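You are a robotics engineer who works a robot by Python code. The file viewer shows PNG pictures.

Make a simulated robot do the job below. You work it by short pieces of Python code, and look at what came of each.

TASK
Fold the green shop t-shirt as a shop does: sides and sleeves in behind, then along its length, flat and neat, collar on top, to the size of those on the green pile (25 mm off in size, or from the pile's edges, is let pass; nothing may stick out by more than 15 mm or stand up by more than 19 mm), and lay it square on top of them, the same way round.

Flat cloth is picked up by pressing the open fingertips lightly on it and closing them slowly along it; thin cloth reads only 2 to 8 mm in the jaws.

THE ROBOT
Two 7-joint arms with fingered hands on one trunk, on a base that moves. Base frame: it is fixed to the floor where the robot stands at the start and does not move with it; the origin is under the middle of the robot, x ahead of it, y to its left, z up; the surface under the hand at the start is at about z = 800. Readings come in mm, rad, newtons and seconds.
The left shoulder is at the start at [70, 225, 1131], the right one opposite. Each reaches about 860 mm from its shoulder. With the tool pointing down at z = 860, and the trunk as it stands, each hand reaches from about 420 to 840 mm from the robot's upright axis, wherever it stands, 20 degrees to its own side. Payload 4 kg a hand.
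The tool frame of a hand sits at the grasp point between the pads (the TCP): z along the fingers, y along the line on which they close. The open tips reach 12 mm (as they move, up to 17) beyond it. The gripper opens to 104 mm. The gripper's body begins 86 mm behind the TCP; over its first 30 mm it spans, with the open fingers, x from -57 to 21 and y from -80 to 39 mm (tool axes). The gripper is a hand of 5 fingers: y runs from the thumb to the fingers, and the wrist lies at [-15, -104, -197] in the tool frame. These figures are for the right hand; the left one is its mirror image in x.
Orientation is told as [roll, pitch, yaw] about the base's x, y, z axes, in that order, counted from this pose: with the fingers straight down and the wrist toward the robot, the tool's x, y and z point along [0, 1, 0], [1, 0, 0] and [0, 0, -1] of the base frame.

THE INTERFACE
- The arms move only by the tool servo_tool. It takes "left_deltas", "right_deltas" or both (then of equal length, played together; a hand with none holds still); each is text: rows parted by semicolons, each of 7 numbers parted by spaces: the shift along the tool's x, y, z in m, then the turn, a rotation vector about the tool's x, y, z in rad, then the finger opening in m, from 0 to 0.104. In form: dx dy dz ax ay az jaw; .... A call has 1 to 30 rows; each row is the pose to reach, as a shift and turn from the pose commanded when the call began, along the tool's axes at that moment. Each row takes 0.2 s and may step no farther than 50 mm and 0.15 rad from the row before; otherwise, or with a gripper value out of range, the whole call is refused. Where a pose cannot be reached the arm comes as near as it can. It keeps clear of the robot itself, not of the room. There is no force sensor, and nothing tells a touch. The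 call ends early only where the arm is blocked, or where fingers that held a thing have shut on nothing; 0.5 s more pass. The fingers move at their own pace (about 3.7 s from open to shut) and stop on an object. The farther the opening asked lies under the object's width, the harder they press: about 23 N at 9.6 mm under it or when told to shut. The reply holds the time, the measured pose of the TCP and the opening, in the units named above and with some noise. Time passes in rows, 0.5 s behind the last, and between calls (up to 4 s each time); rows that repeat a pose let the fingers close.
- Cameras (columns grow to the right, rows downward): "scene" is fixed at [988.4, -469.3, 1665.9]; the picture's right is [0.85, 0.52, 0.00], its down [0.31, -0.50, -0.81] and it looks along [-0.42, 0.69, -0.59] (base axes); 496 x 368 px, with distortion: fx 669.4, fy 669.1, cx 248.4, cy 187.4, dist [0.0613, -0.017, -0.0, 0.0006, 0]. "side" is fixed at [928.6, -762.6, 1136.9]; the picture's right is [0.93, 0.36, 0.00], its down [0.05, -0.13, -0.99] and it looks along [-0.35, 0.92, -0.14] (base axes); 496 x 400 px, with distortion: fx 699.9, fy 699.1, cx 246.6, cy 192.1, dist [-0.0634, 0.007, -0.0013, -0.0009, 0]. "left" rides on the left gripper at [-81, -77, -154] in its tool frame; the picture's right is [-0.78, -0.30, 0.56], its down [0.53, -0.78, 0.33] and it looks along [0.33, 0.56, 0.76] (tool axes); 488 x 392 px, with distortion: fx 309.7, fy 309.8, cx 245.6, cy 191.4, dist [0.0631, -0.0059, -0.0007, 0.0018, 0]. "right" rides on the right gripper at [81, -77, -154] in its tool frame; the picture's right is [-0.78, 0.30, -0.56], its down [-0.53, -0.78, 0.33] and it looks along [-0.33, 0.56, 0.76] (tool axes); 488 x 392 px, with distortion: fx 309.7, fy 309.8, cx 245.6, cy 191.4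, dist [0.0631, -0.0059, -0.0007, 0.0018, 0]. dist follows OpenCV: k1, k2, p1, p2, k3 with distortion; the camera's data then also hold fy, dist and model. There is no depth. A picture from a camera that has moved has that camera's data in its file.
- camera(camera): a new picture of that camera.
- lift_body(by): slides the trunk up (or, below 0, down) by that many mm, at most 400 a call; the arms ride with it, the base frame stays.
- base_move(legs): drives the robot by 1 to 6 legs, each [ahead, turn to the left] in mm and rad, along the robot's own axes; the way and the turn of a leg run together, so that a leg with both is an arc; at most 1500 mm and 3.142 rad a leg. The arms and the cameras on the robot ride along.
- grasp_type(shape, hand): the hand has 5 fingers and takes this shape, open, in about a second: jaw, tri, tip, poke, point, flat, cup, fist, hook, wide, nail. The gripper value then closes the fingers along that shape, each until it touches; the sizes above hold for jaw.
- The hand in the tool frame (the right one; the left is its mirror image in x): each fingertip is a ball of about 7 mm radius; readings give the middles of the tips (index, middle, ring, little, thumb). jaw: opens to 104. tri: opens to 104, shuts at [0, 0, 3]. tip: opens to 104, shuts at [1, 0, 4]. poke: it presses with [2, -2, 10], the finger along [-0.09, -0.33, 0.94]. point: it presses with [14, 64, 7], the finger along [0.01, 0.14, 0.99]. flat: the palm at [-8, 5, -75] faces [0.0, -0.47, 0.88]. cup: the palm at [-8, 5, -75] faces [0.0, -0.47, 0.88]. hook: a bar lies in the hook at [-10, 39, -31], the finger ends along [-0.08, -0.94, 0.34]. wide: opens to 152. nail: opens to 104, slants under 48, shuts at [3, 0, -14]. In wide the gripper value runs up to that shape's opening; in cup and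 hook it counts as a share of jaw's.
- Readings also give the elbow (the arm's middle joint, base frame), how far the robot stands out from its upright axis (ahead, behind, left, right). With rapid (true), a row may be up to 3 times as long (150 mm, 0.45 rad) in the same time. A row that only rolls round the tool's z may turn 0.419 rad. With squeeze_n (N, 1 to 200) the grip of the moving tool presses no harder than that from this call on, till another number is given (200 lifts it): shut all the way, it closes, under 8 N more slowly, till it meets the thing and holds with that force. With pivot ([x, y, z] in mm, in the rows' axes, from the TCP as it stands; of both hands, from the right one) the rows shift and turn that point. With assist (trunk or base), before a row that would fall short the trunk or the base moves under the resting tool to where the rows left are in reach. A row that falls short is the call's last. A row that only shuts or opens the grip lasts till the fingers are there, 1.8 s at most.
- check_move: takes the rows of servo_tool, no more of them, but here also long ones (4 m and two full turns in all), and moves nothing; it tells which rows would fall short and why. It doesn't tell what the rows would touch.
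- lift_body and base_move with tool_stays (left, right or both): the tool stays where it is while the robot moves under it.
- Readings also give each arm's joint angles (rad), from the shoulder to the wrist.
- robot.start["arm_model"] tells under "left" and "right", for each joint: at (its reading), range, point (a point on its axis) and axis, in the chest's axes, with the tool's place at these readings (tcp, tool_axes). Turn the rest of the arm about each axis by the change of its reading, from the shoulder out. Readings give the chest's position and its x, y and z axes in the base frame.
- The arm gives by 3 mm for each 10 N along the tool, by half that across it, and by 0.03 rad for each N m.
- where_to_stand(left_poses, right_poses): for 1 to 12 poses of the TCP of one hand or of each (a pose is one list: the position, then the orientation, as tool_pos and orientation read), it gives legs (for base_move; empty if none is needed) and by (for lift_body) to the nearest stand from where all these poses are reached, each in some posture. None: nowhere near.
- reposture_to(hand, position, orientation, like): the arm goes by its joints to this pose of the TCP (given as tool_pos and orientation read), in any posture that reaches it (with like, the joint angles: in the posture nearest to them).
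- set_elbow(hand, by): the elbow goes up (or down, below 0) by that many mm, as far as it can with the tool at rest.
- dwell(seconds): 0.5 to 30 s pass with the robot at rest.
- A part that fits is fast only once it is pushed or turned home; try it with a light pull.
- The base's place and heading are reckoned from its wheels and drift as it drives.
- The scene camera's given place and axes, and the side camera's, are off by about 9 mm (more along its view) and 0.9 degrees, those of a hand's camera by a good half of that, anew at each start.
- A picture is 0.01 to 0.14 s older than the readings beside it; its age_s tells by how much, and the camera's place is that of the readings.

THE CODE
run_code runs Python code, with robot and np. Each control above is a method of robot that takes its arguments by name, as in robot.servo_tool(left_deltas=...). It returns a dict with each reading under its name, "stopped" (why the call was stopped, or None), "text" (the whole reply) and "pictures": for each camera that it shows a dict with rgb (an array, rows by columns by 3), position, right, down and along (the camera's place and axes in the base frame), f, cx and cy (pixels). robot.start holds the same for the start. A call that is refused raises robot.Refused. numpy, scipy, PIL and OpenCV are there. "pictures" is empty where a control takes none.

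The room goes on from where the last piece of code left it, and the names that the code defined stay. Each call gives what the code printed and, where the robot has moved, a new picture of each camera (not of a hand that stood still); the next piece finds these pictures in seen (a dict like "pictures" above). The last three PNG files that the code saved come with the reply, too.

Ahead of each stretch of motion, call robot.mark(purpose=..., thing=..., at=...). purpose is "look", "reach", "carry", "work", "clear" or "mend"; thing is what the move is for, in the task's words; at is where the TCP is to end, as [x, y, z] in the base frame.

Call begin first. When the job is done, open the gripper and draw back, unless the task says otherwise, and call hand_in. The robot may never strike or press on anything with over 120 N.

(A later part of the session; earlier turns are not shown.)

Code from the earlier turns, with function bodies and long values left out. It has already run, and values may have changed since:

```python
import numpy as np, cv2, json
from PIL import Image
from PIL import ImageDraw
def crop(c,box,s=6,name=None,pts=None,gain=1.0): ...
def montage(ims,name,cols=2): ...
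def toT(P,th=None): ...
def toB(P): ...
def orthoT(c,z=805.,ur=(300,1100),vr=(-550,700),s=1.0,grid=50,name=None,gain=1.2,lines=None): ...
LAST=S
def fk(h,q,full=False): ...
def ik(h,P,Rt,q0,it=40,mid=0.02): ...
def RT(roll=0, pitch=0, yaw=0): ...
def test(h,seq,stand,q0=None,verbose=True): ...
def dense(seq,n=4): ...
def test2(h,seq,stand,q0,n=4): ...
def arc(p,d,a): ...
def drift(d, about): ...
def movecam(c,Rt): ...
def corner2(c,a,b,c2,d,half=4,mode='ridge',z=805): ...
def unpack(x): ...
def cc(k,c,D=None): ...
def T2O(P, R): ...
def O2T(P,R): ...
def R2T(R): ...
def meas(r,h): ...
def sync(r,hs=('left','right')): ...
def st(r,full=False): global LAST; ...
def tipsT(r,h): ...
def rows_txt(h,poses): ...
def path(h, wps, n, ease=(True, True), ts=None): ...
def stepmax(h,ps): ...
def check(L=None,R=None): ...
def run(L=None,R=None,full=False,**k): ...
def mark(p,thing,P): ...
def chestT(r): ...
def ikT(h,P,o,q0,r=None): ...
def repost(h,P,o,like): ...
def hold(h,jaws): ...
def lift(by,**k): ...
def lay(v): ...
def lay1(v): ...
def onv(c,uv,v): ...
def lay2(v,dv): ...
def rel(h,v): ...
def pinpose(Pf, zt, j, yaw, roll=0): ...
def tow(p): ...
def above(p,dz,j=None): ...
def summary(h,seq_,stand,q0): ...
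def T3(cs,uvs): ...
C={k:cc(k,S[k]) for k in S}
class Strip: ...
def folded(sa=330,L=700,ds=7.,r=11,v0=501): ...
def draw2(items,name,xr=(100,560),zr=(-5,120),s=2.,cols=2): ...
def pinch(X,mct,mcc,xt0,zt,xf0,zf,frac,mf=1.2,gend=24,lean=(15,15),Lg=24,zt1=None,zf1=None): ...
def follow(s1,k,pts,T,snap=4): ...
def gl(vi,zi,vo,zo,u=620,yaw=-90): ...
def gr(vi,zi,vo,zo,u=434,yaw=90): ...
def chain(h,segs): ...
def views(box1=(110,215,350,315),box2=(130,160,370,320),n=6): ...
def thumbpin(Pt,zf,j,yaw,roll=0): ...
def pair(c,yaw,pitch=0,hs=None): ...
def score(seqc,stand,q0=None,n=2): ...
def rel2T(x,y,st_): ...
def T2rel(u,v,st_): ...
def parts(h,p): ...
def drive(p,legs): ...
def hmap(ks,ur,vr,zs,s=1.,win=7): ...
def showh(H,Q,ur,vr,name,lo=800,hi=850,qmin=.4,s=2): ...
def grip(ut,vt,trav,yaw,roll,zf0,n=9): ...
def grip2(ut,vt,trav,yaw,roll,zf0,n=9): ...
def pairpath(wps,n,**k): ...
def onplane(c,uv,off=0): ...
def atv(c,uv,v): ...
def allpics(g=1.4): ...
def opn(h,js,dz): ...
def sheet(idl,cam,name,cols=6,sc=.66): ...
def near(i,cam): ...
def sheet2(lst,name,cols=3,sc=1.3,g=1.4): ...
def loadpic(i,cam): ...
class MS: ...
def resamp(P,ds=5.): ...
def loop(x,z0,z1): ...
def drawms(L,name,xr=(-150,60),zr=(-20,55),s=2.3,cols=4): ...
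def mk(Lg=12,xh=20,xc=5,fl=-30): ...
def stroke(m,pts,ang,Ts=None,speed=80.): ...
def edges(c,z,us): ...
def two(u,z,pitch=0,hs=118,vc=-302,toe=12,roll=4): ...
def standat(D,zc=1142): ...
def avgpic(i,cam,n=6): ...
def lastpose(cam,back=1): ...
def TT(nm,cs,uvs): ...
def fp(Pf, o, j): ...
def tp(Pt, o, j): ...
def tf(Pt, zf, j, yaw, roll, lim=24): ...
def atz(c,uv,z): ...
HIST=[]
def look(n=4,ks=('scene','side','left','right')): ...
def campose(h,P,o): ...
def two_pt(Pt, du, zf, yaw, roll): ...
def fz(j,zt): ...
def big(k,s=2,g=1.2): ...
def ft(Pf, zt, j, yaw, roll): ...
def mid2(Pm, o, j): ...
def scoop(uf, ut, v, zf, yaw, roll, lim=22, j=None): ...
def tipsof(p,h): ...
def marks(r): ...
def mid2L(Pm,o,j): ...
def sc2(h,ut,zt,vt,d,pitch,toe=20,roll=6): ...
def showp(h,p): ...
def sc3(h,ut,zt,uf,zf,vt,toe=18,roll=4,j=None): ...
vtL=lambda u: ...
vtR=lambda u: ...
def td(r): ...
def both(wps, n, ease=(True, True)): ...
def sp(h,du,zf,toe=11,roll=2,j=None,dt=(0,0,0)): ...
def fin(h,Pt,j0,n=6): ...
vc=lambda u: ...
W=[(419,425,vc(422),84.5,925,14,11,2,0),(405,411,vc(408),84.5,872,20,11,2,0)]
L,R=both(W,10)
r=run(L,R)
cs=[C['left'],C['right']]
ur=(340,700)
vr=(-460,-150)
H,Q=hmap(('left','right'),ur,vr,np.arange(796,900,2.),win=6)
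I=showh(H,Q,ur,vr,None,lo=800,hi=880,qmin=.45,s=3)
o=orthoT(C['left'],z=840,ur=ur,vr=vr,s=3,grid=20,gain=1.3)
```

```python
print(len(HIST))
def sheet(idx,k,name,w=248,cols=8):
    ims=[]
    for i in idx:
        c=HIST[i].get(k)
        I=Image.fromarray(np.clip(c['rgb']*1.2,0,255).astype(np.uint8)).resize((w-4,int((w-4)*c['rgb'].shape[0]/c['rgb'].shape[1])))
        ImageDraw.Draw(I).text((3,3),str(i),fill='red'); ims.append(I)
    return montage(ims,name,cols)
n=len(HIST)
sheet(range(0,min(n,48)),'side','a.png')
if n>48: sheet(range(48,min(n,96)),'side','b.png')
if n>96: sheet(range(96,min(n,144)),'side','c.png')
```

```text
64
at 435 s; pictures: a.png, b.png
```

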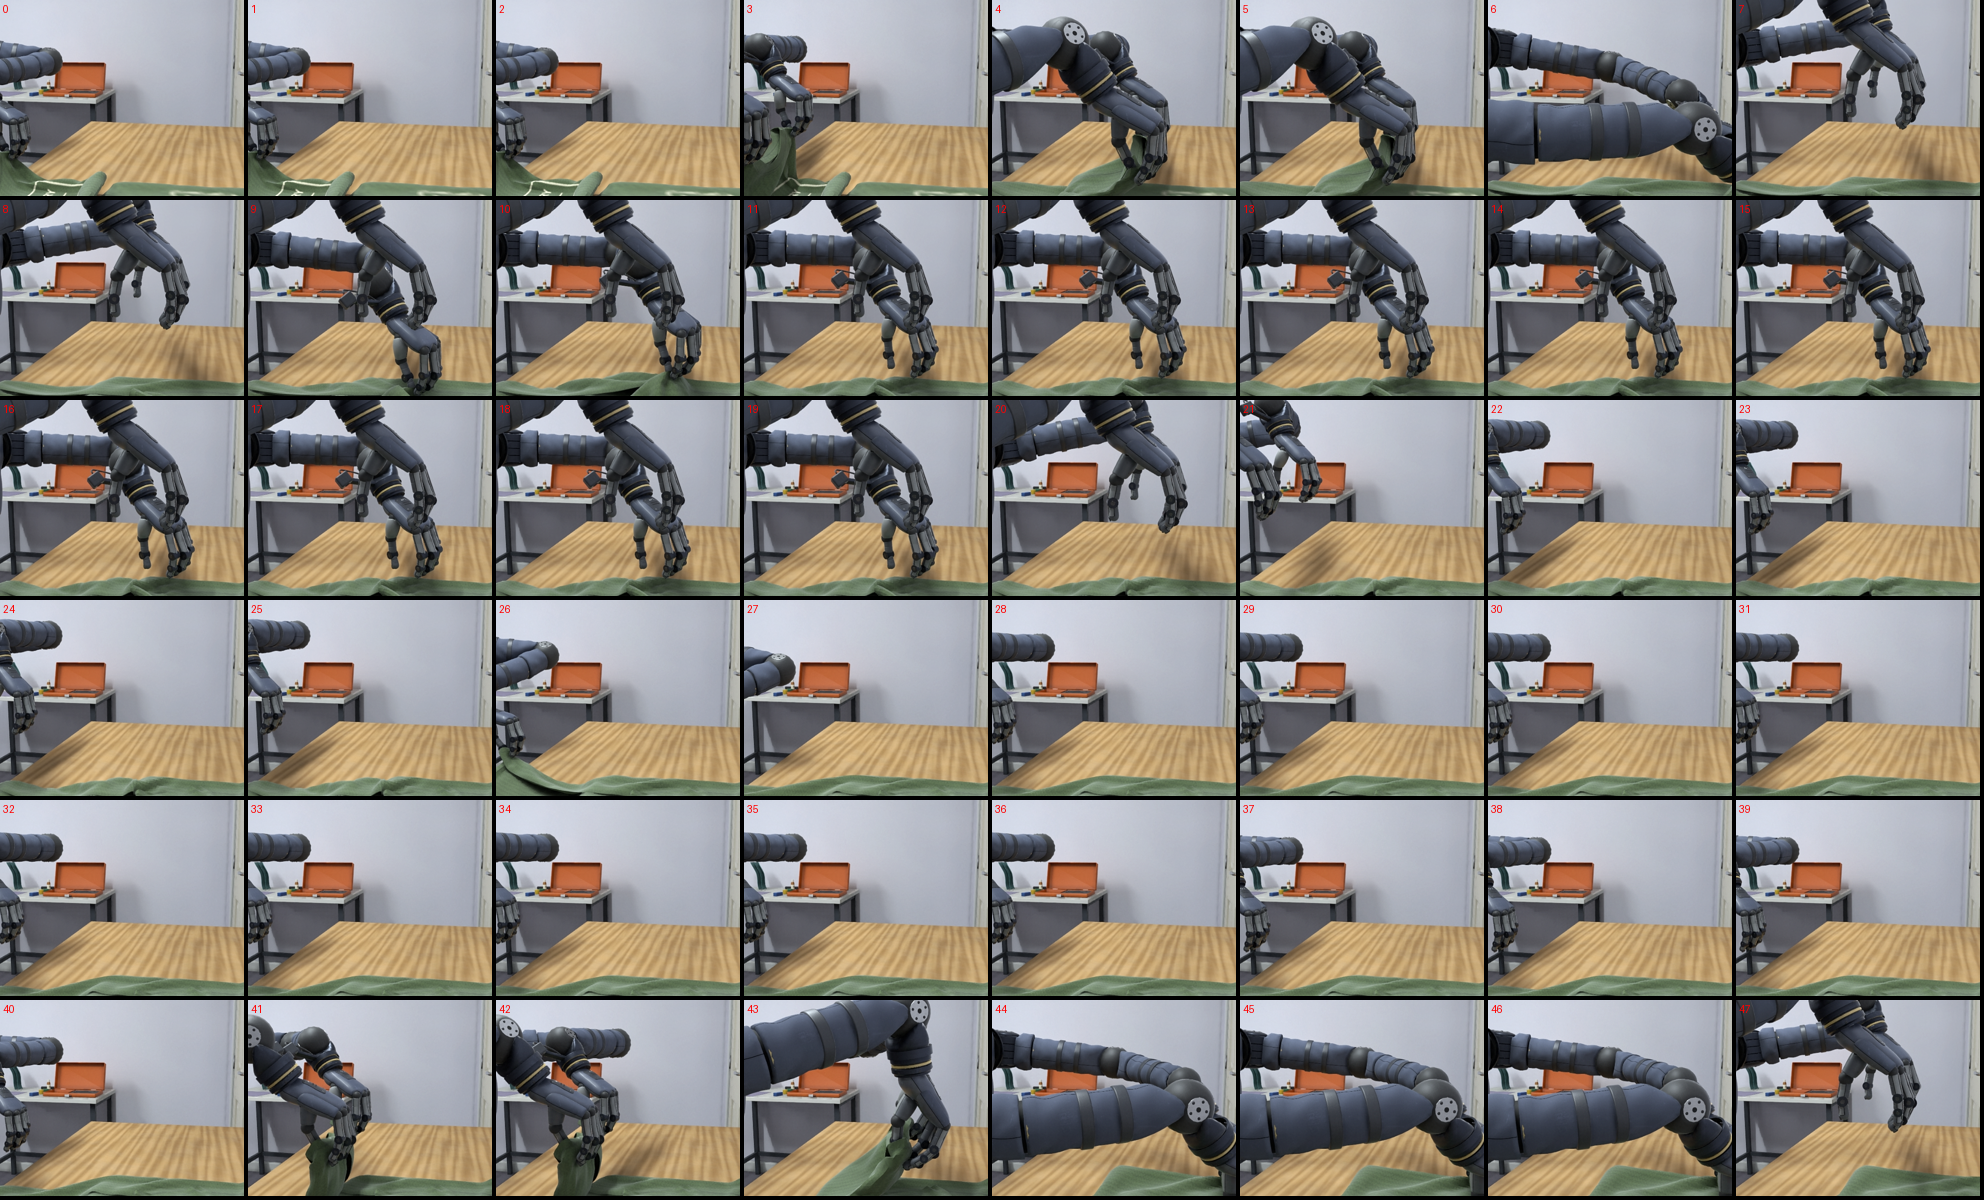

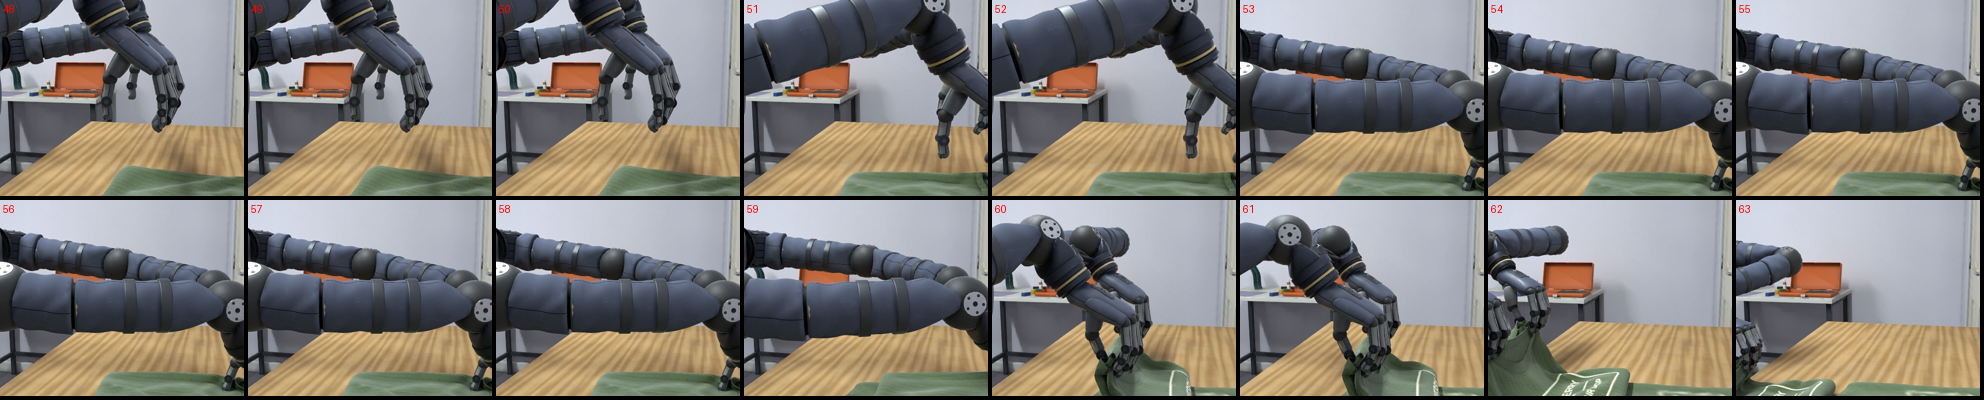

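```python
ims=[]
for i in(7,20):
    for k in('left','right'):
        ims.append(orthoT(HIST[i][k],z=848,ur=(600,1020),vr=(-480,-120),s=2.2,grid=50,gain=1.5))
montage(ims[:2],'a.png'); montage(ims[2:],'b.png')
ims=[]
for i in(40,41):
    for k in('left','right'):
        ims.append(big(HIST[i][k],2,1.4))
montage(ims,'c.png')
```

```text
at 435 s; pictures: a.png, b.png, c.png
```

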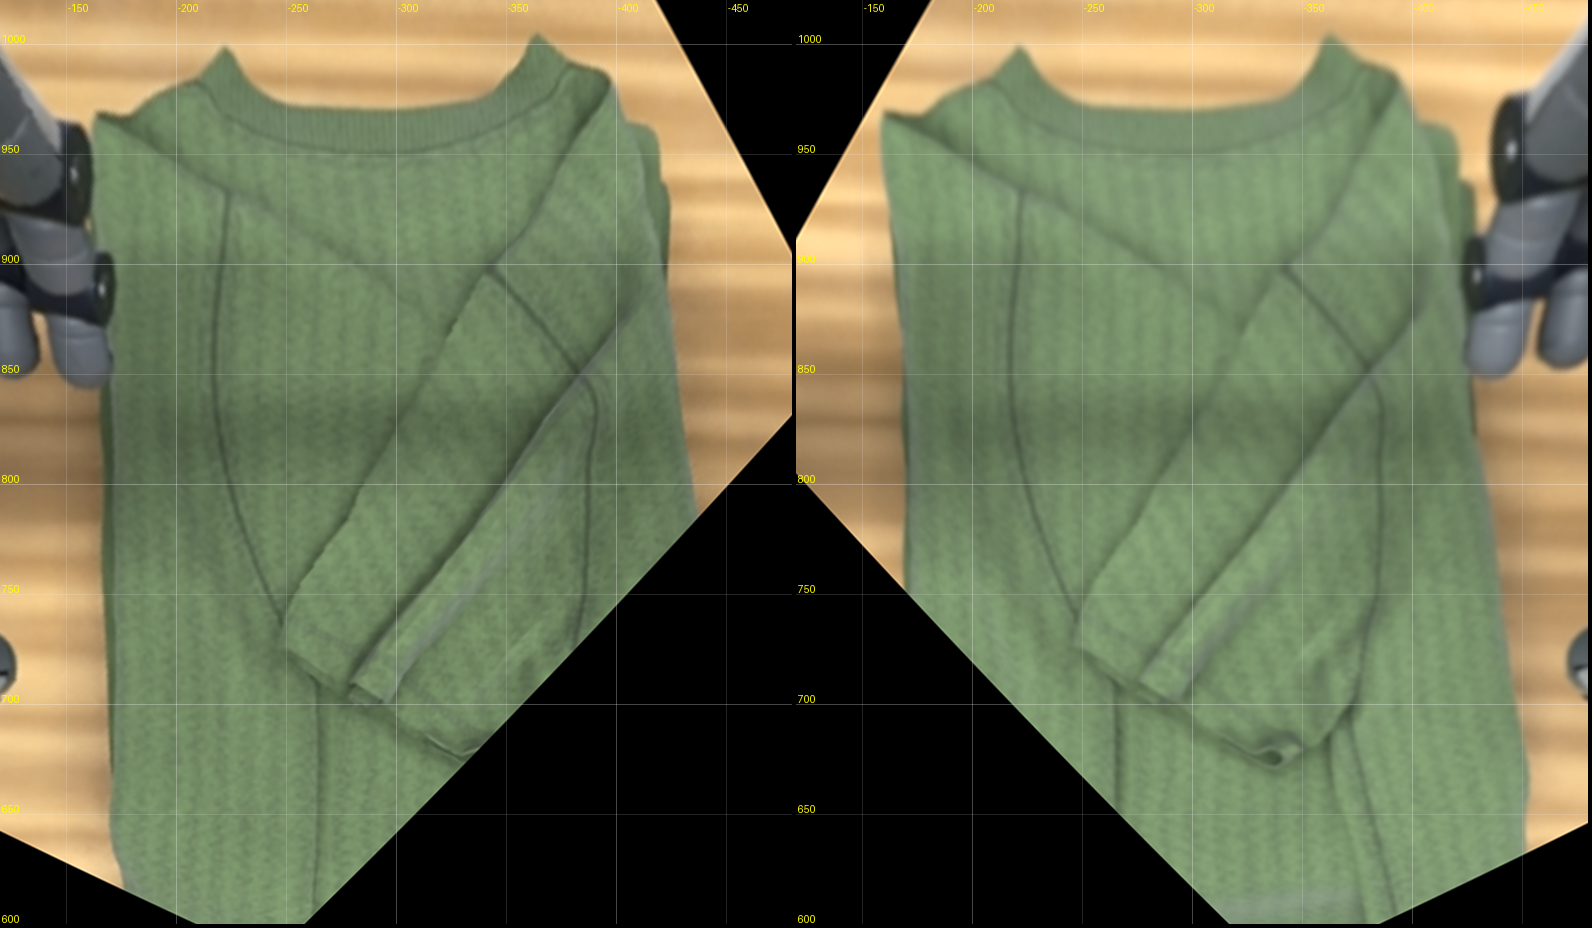

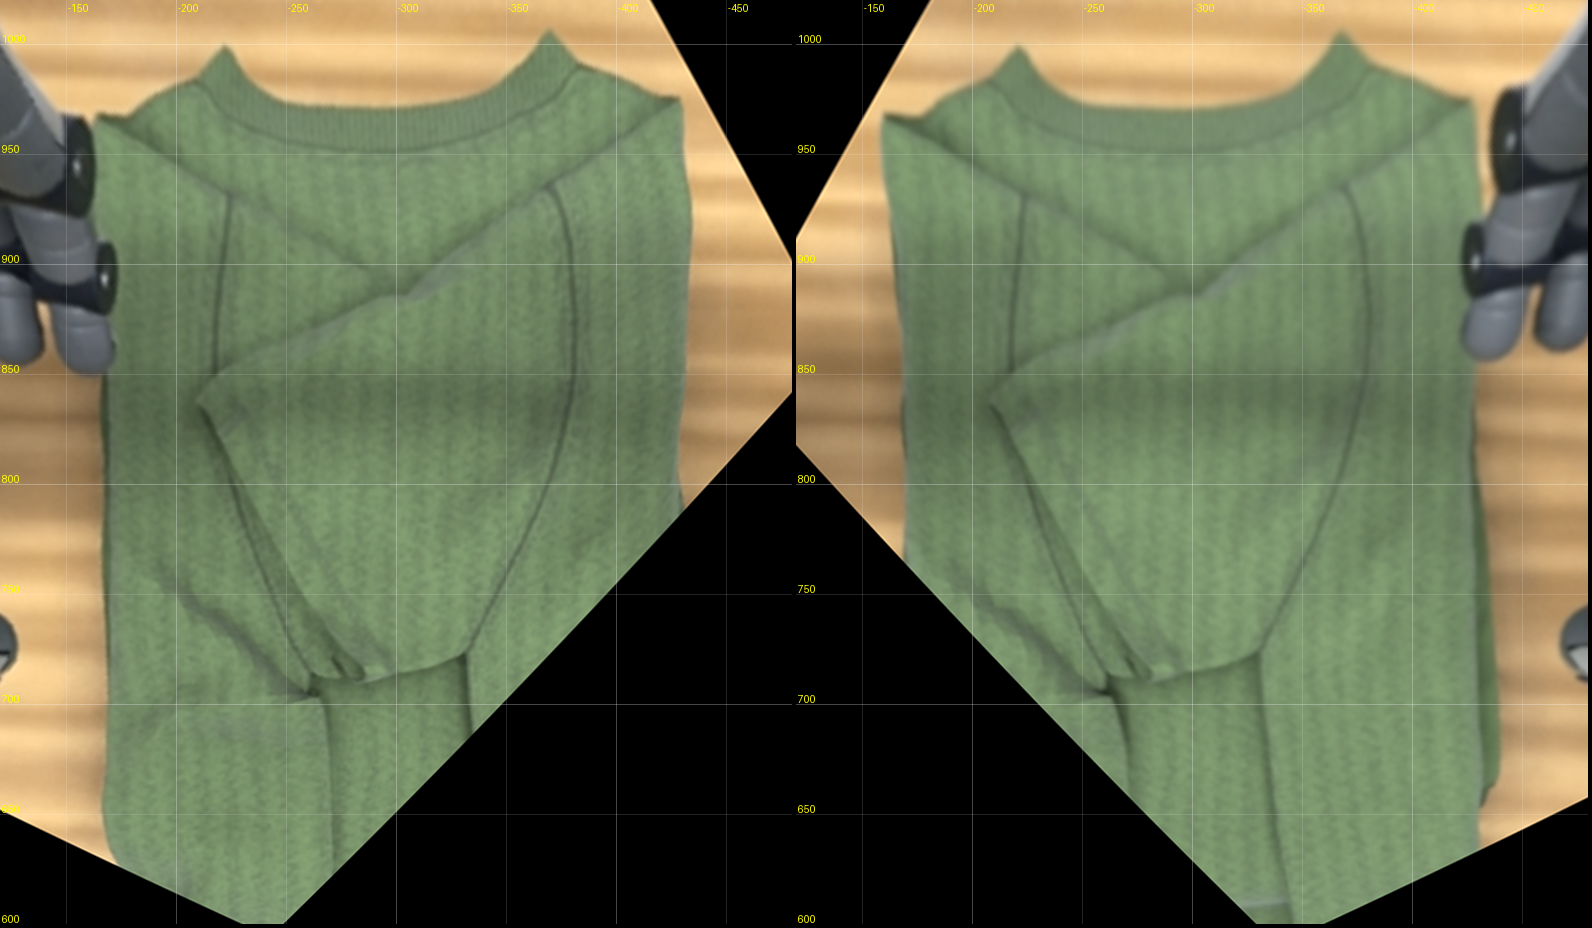

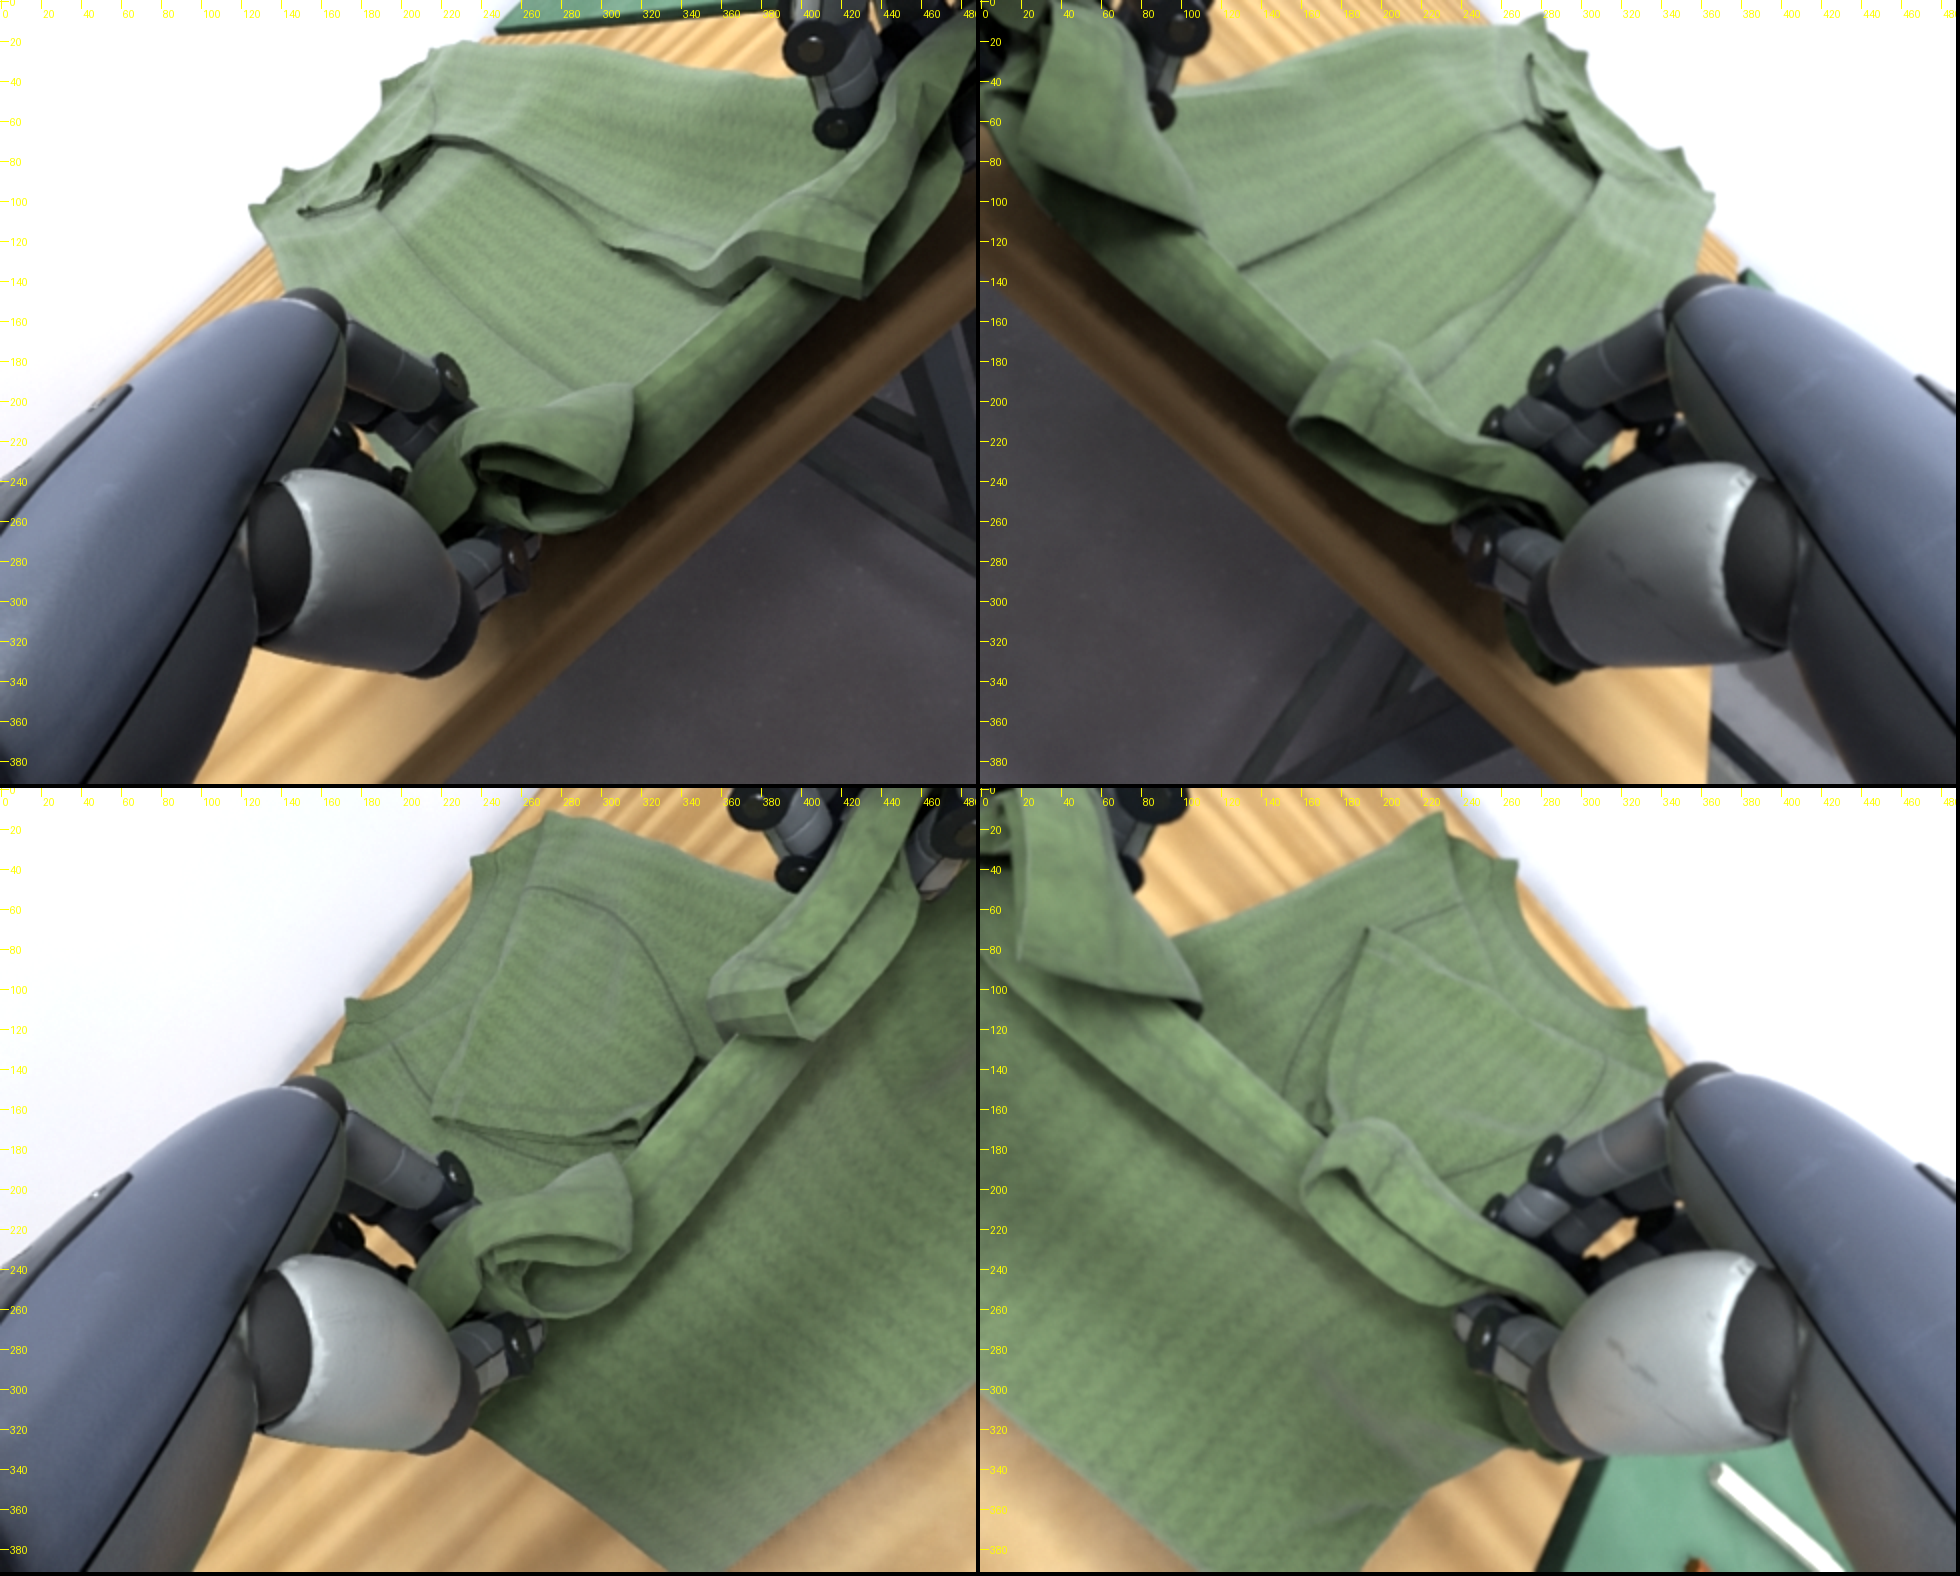

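```python
print(robot.start['arm_model']['left'] if 0 else [(j['range']) for j in robot.start['arm_model']['left']['joints']] if 'joints' in robot.start['arm_model']['left'] else robot.start['arm_model']['left'].keys())
for pit in(20,35,50):
    W=[(425,431,vc(428),84.5,935,20+(pit-20)*.15,11,2,0),(483,489,vc(486),84.5,1020,20+(pit-20)*.5,11,2,0),(545,551,vc(548),84.5,1095,20+(pit-20)*.85,11,2,0),(575,581,vc(578),84.5,1170,pit,11,2,0)]
    L,R=both(W,24); print(pit); check(L,R)
```

```text
dict_keys(['at', 'range', 'point', 'axis', 'slides', 'tcp', 'tool_axes'])
20
left 24 rows, max step 16.8 mm 0.000 rad
right 24 rows, max step 16.8 mm 0.000 rad
every row is in reach
left fingertips at the last pose, as now bent (base frame): [[620.0, -124.0, 1172.0], [620.0, -107.0, 1171.0], [616.0, -90.0, 1172.0], [613.0, -76.0, 1184.0], [602.0, -120.0, 1170.0]]
right fingertips at the last pose, as now bent (base frame): [[651.0, -272.0, 1172.0], [655.0, -289.0, 1171.0], [657.0, -307.0, 1172.0], [659.0, -322.0, 1184.0], [633.0, -284.0, 1167.0]]
35
left 24 rows, max step 17.5 mm 0.017 rad
right 24 rows, max step 17.5 mm 0.017 rad
every row is in reach
left fingertips at the last pose, as now bent (base frame): [[620.0, -124.0, 1176.0], [620.0, -107.0, 1175.0], [615.0, -90.0, 1175.0], [609.0, -76.0, 1185.0], [603.0, -120.0, 1169.0]]
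right fingertips at the last pose, as now bent (base frame): [[651.0, -273.0, 1176.0], [655.0, -289.0, 1174.0], [656.0, -307.0, 1173.0], [655.0, -323.0, 1184.0], [634.0, -284.0, 1166.0]]
50
left 24 rows, max step 18.1 mm 0.032 rad
right 24 rows, max step 18.1 mm 0.032 rad
every row is in reach
left fingertips at the last pose, as now bent (base frame): [[618.0, -124.0, 1179.0], [618.0, -107.0, 1178.0], [614.0, -90.0, 1177.0], [606.0, -76.0, 1185.0], [604.0, -120.0, 1168.0]]
right fingertips at the last pose, as now bent (base frame): [[649.0, -273.0, 1179.0], [654.0, -290.0, 1177.0], [655.0, -307.0, 1175.0], [652.0, -324.0, 1184.0], [635.0, -283.0, 1164.0]]
at 435 s; pictures: scene, side
```

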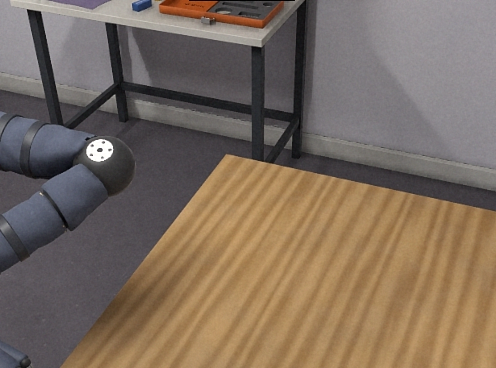

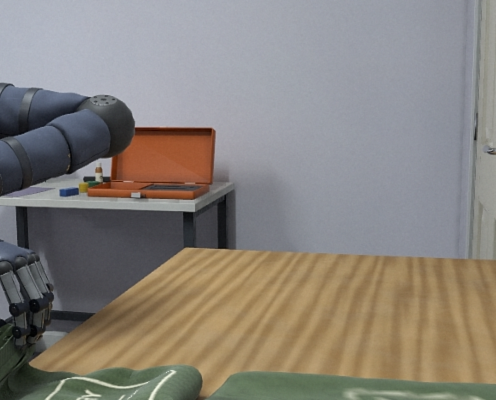

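```python
d=233
W=[(575,581,vc(578)+10,84.5,1170,20,11,2,0),(985-d-3,985-d+3,vc(985)+25,84.5,1170,25,11,2,0),(985-d-3,985-d+3,vc(985)+25,84.5,1135,25,11,2,0),(850-d-3,850-d+3,vc(850)+25,84.5,1045,20,11,2,0),(672-d-3,672-d+3,vc(672)+25,84.5,862,24,11,2,0)]
L,R=both(W,30,ease=(False,False)); check(L,R)
montage([crop(HIST[62]['left'],(200,190,310,290),8,gain=2),crop(C['left'],(200,190,310,290),8,gain=2.2)],'a.png')
montage([crop(HIST[62]['right'],(0,10,100,110),8,gain=2),crop(C['right'],(0,10,100,110),8,gain=2.2)],'b.png')
print(np.array(LAST['left_fingertips']),np.array(LAST['right_fingertips']))
```

```text
left 30 rows, max step 48.1 mm 0.025 rad
right 30 rows, max step 48.1 mm 0.025 rad
every row is in reach
left fingertips at the last pose, as now bent (base frame): [[479.0, -120.0, 865.0], [479.0, -103.0, 864.0], [475.0, -86.0, 865.0], [471.0, -71.0, 877.0], [461.0, -115.0, 861.0]]
right fingertips at the last pose, as now bent (base frame): [[510.0, -268.0, 865.0], [514.0, -285.0, 863.0], [515.0, -303.0, 864.0], [516.0, -318.0, 876.0], [492.0, -279.0, 859.0]]
[[ -5.5  13.4   4. ]
 [ 10.7  12.8   4.2]
 [ 28.    9.4   1.4]
 [ 42.    9.9 -12.1]
 [ -2.8  -4.3   0.5]] [[  6.3  13.4   4.5]
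 [-11.   11.5   3.8]
 [-28.5   6.4   0.8]
 [-42.1   7.8 -11.4]
 [  2.   -8.1   0.9]]
at 435 s; pictures: scene, side, a.png, b.png
```

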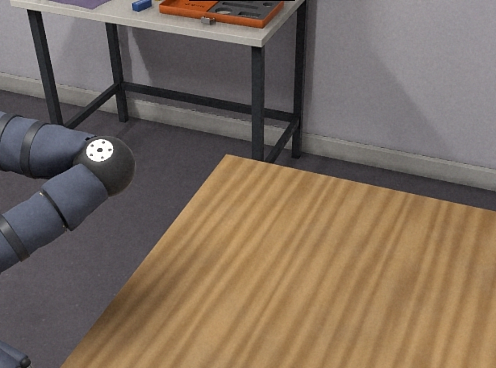

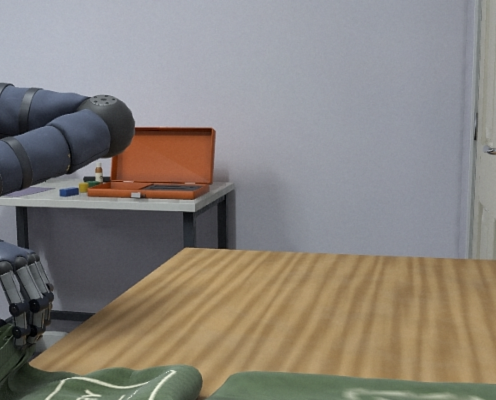

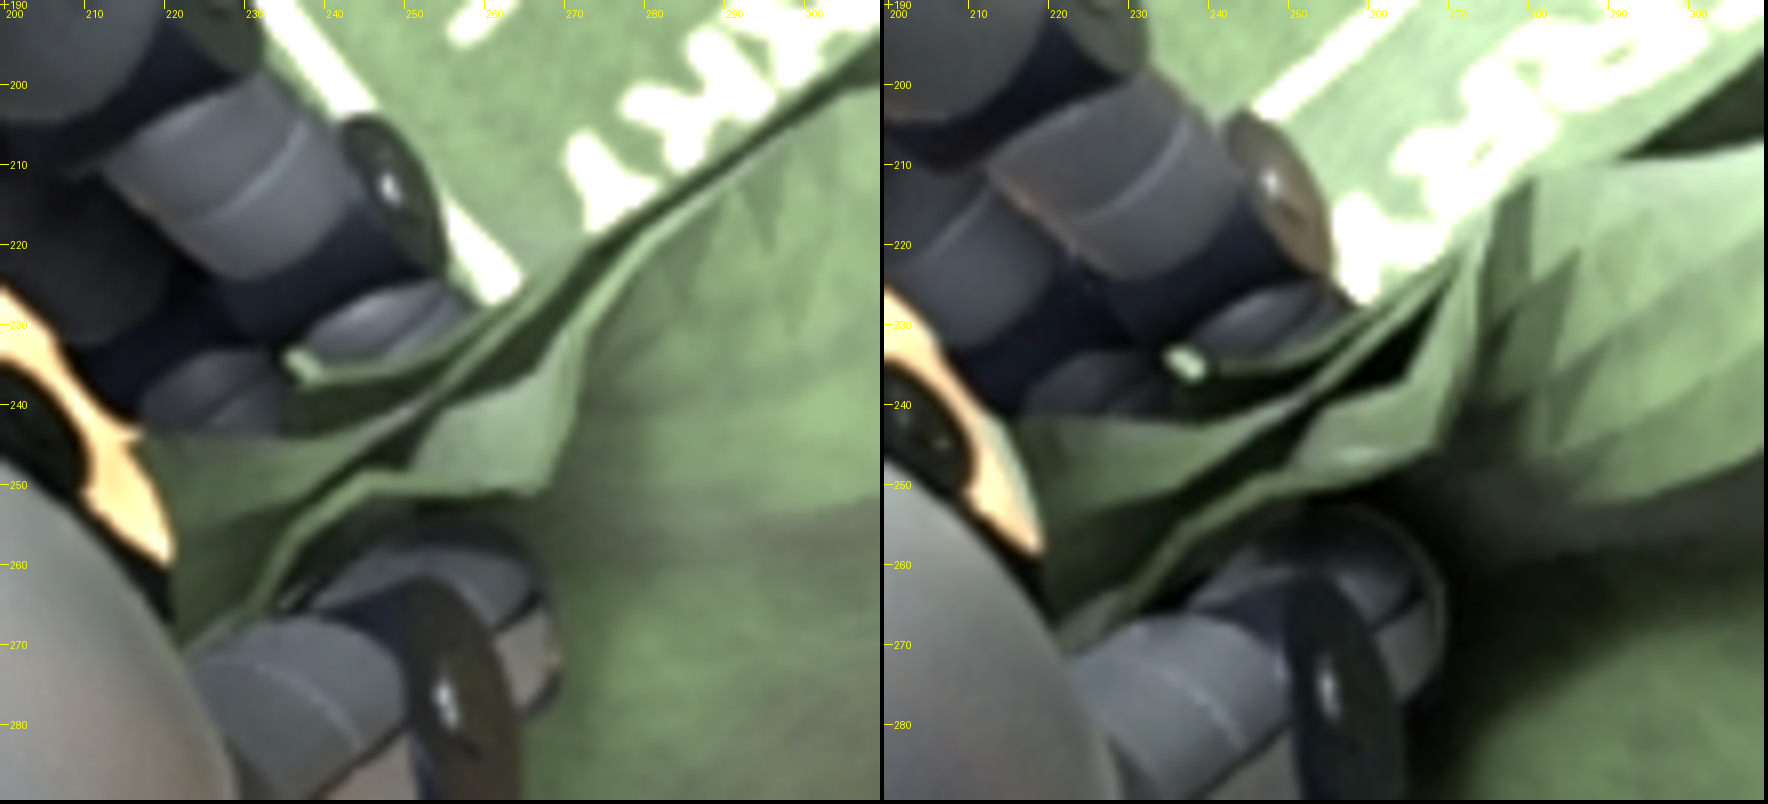

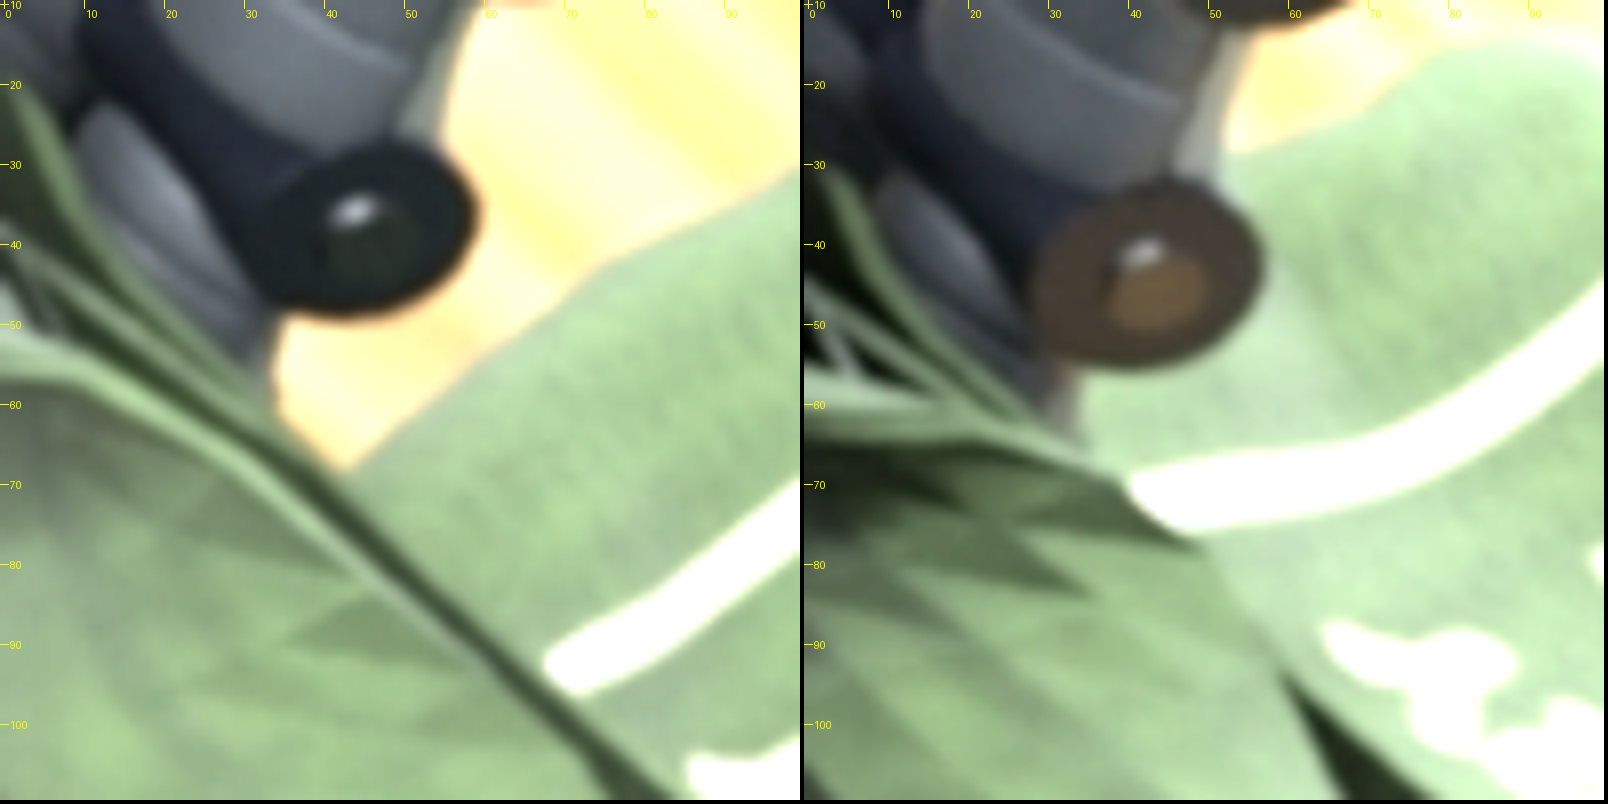

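```python
mark('carry','green t-shirt packet onto the green pile',(575,vc(578)+8,1170))
W=[(425,431,vc(428),84.5,935,19,11,2,0),(483,489,vc(486),84.5,1020,18,11,2,0),(542,548,vc(548)+2,84.5,1095,17,11,2,0),(572,578,vc(578)+8,84.5,1170,17,11,2,0)]
L,R=both(W,24)
r=run(L,R)
print(td(r))
look(4)
big('left',2,1.3).save('a.png'); big('right',2,1.3).save('b.png'); big('side',2,1.3).save('c.png')
```

```text
t 440.5 stopped None chest [ -40.2 -171.6 1137.5] hd -6.0
  left [ 570.4 -210.8 1170.7] [ -2.1  17.  -11. ] gap 11.5 meas-cmd [-1.6  0.1  0.7] q [ 1.93  0.45 -1.44  1.67  1.07 -1.41  1.19]
  right [ 576.5 -379.  1170.7] [ 2.  17.3 11.1] gap 9.6 meas-cmd [-1.5  0.8  0.7] q [ 1.62  0.66 -1.03  1.65  1.11 -1.35  0.61]
[19.0, 22.2]
at 441 s; pictures: scene, right, left, side, a.png, b.png, c.png
```

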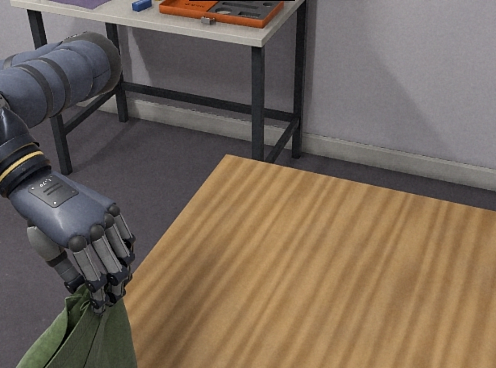

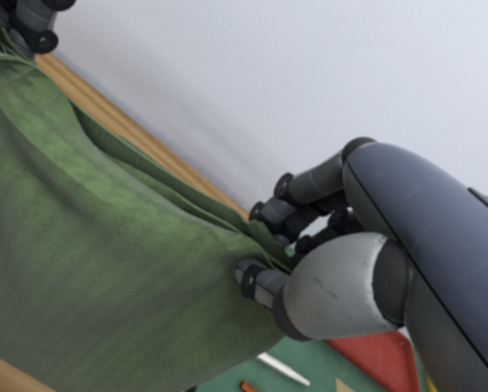

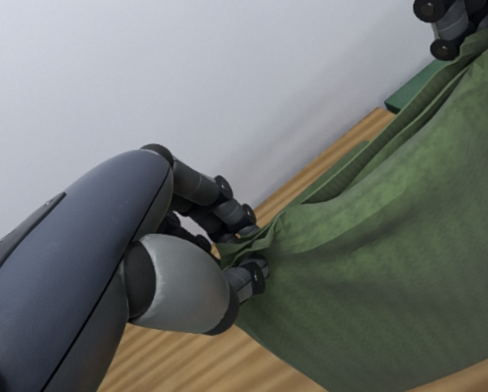

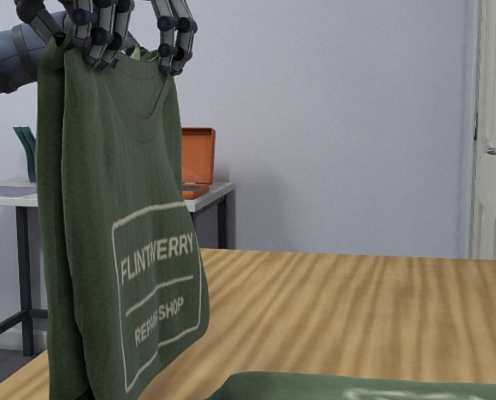

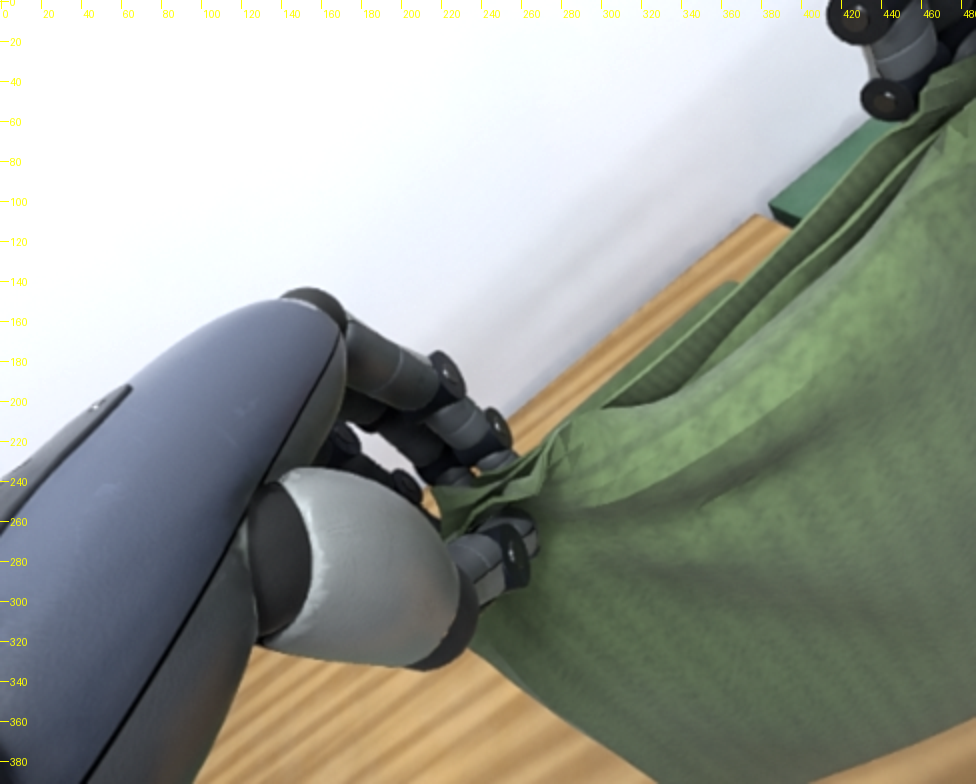

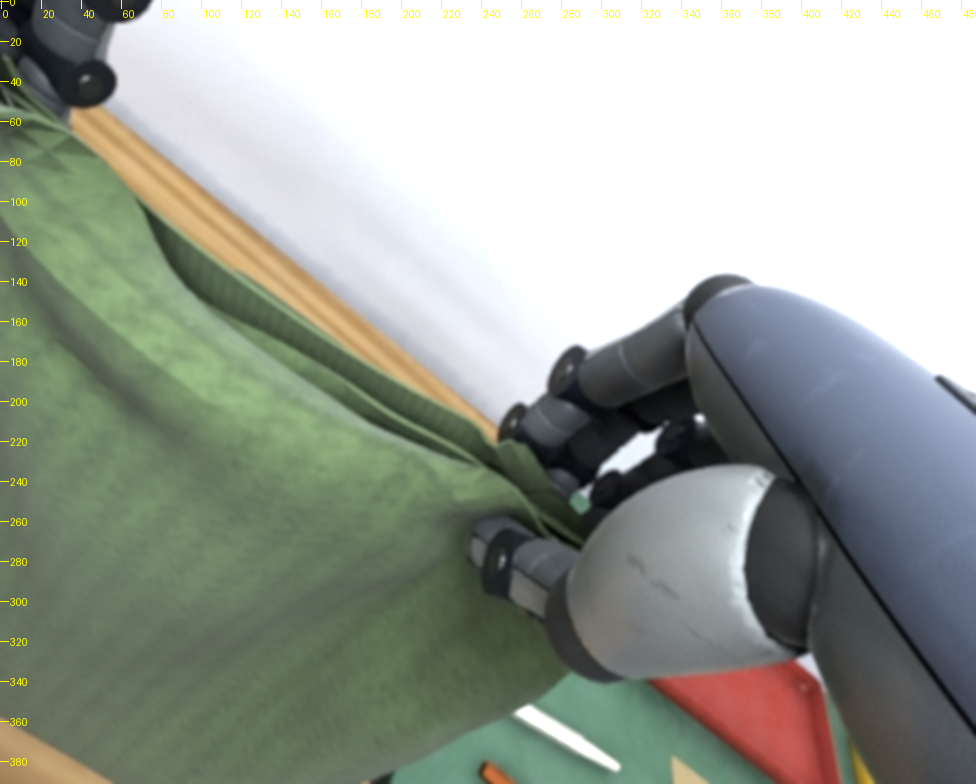

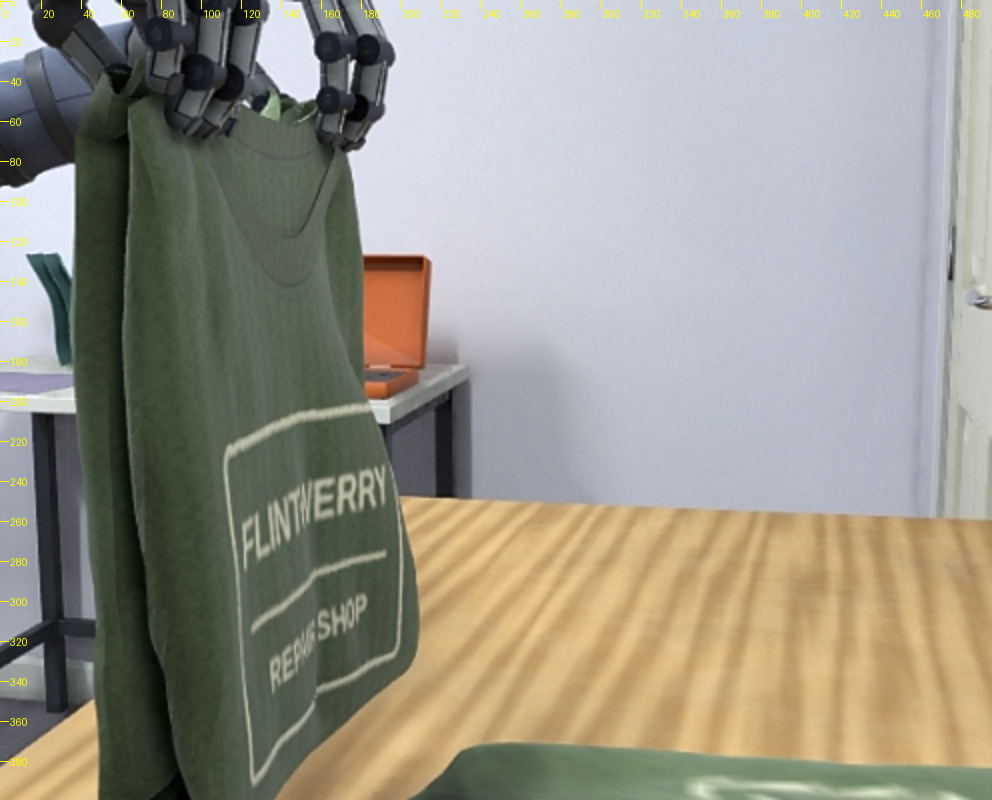

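```python
def atv(c,uv,v):
    A=atz(c,uv,800.); B=atz(c,uv,1000.)
    cam=toT(c['position']); d=(A-cam) if np.dot(A-cam,toT(c['along']))>0 else -(A-cam)
    t=(v-cam[1])/d[1]; return (cam+t*d).round(1)
S=C['side']
for nm,uv,v in[('print botR',(126,391),-393),('print botL',(198,328),-197),('print topR',(114,224),-393),('print topL',(187,204),-197),('sil botL',(205,338),-175),('sil farL',(210,315),-180),('hem side R',(49,380),-425),('collar side R',(88,380),-425),('hem top',(38,150),-425),('collar top',(62,150),-425),('shoulder R',(66,50),-425),('hem corner R',(52,38),-420),('R tips',(98,66),-385),('L tips',(170,72),-215)]:
    print(nm,atv(S,uv,v))
print(tipsT(r,'right').round(1),tipsT(r,'left').round(1))
crop(S,(20,200,240,400),6,'a.png',gain=1.8); crop(S,(20,0,220,160),7,'b.png',gain=2.0); crop(C['scene'],(0,240,170,368),7,'c.png',gain=1.6)
```

```text
print botR [ 600.1 -393.   902.7]
print botL [ 606.9 -197.   892. ]
print topR [ 594.1 -393.  1040.1]
print topL [ 596.6 -197.  1027.2]
sil botL [ 609.3 -175.   873.2]
sil farL [ 616.3 -180.   902. ]
hem side R [ 549.5 -425.   920.6]
collar side R [ 582.  -425.   923.5]
hem top [ 548.7 -425.  1099.6]
collar top [ 568.  -425.  1099.9]
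shoulder R [ 573.5 -425.  1172.1]
hem corner R [ 560.3 -420.  1181.3]
R tips [ 580.8 -385.  1162.4]
L tips [ 585.7 -215.  1164.2]
[[ 589.1 -370.  1170.6]
 [ 590.6 -387.4 1170.1]
 [ 588.5 -405.7 1170.9]
 [ 589.1 -419.9 1182.5]
 [ 568.8 -378.5 1167.5]] [[ 583.  -219.  1171. ]
 [ 585.7 -203.  1170.1]
 [ 585.2 -185.2 1171.1]
 [ 584.7 -170.3 1183.7]
 [ 565.3 -212.2 1169.4]]
at 441 s; pictures: a.png, b.png, c.png
```

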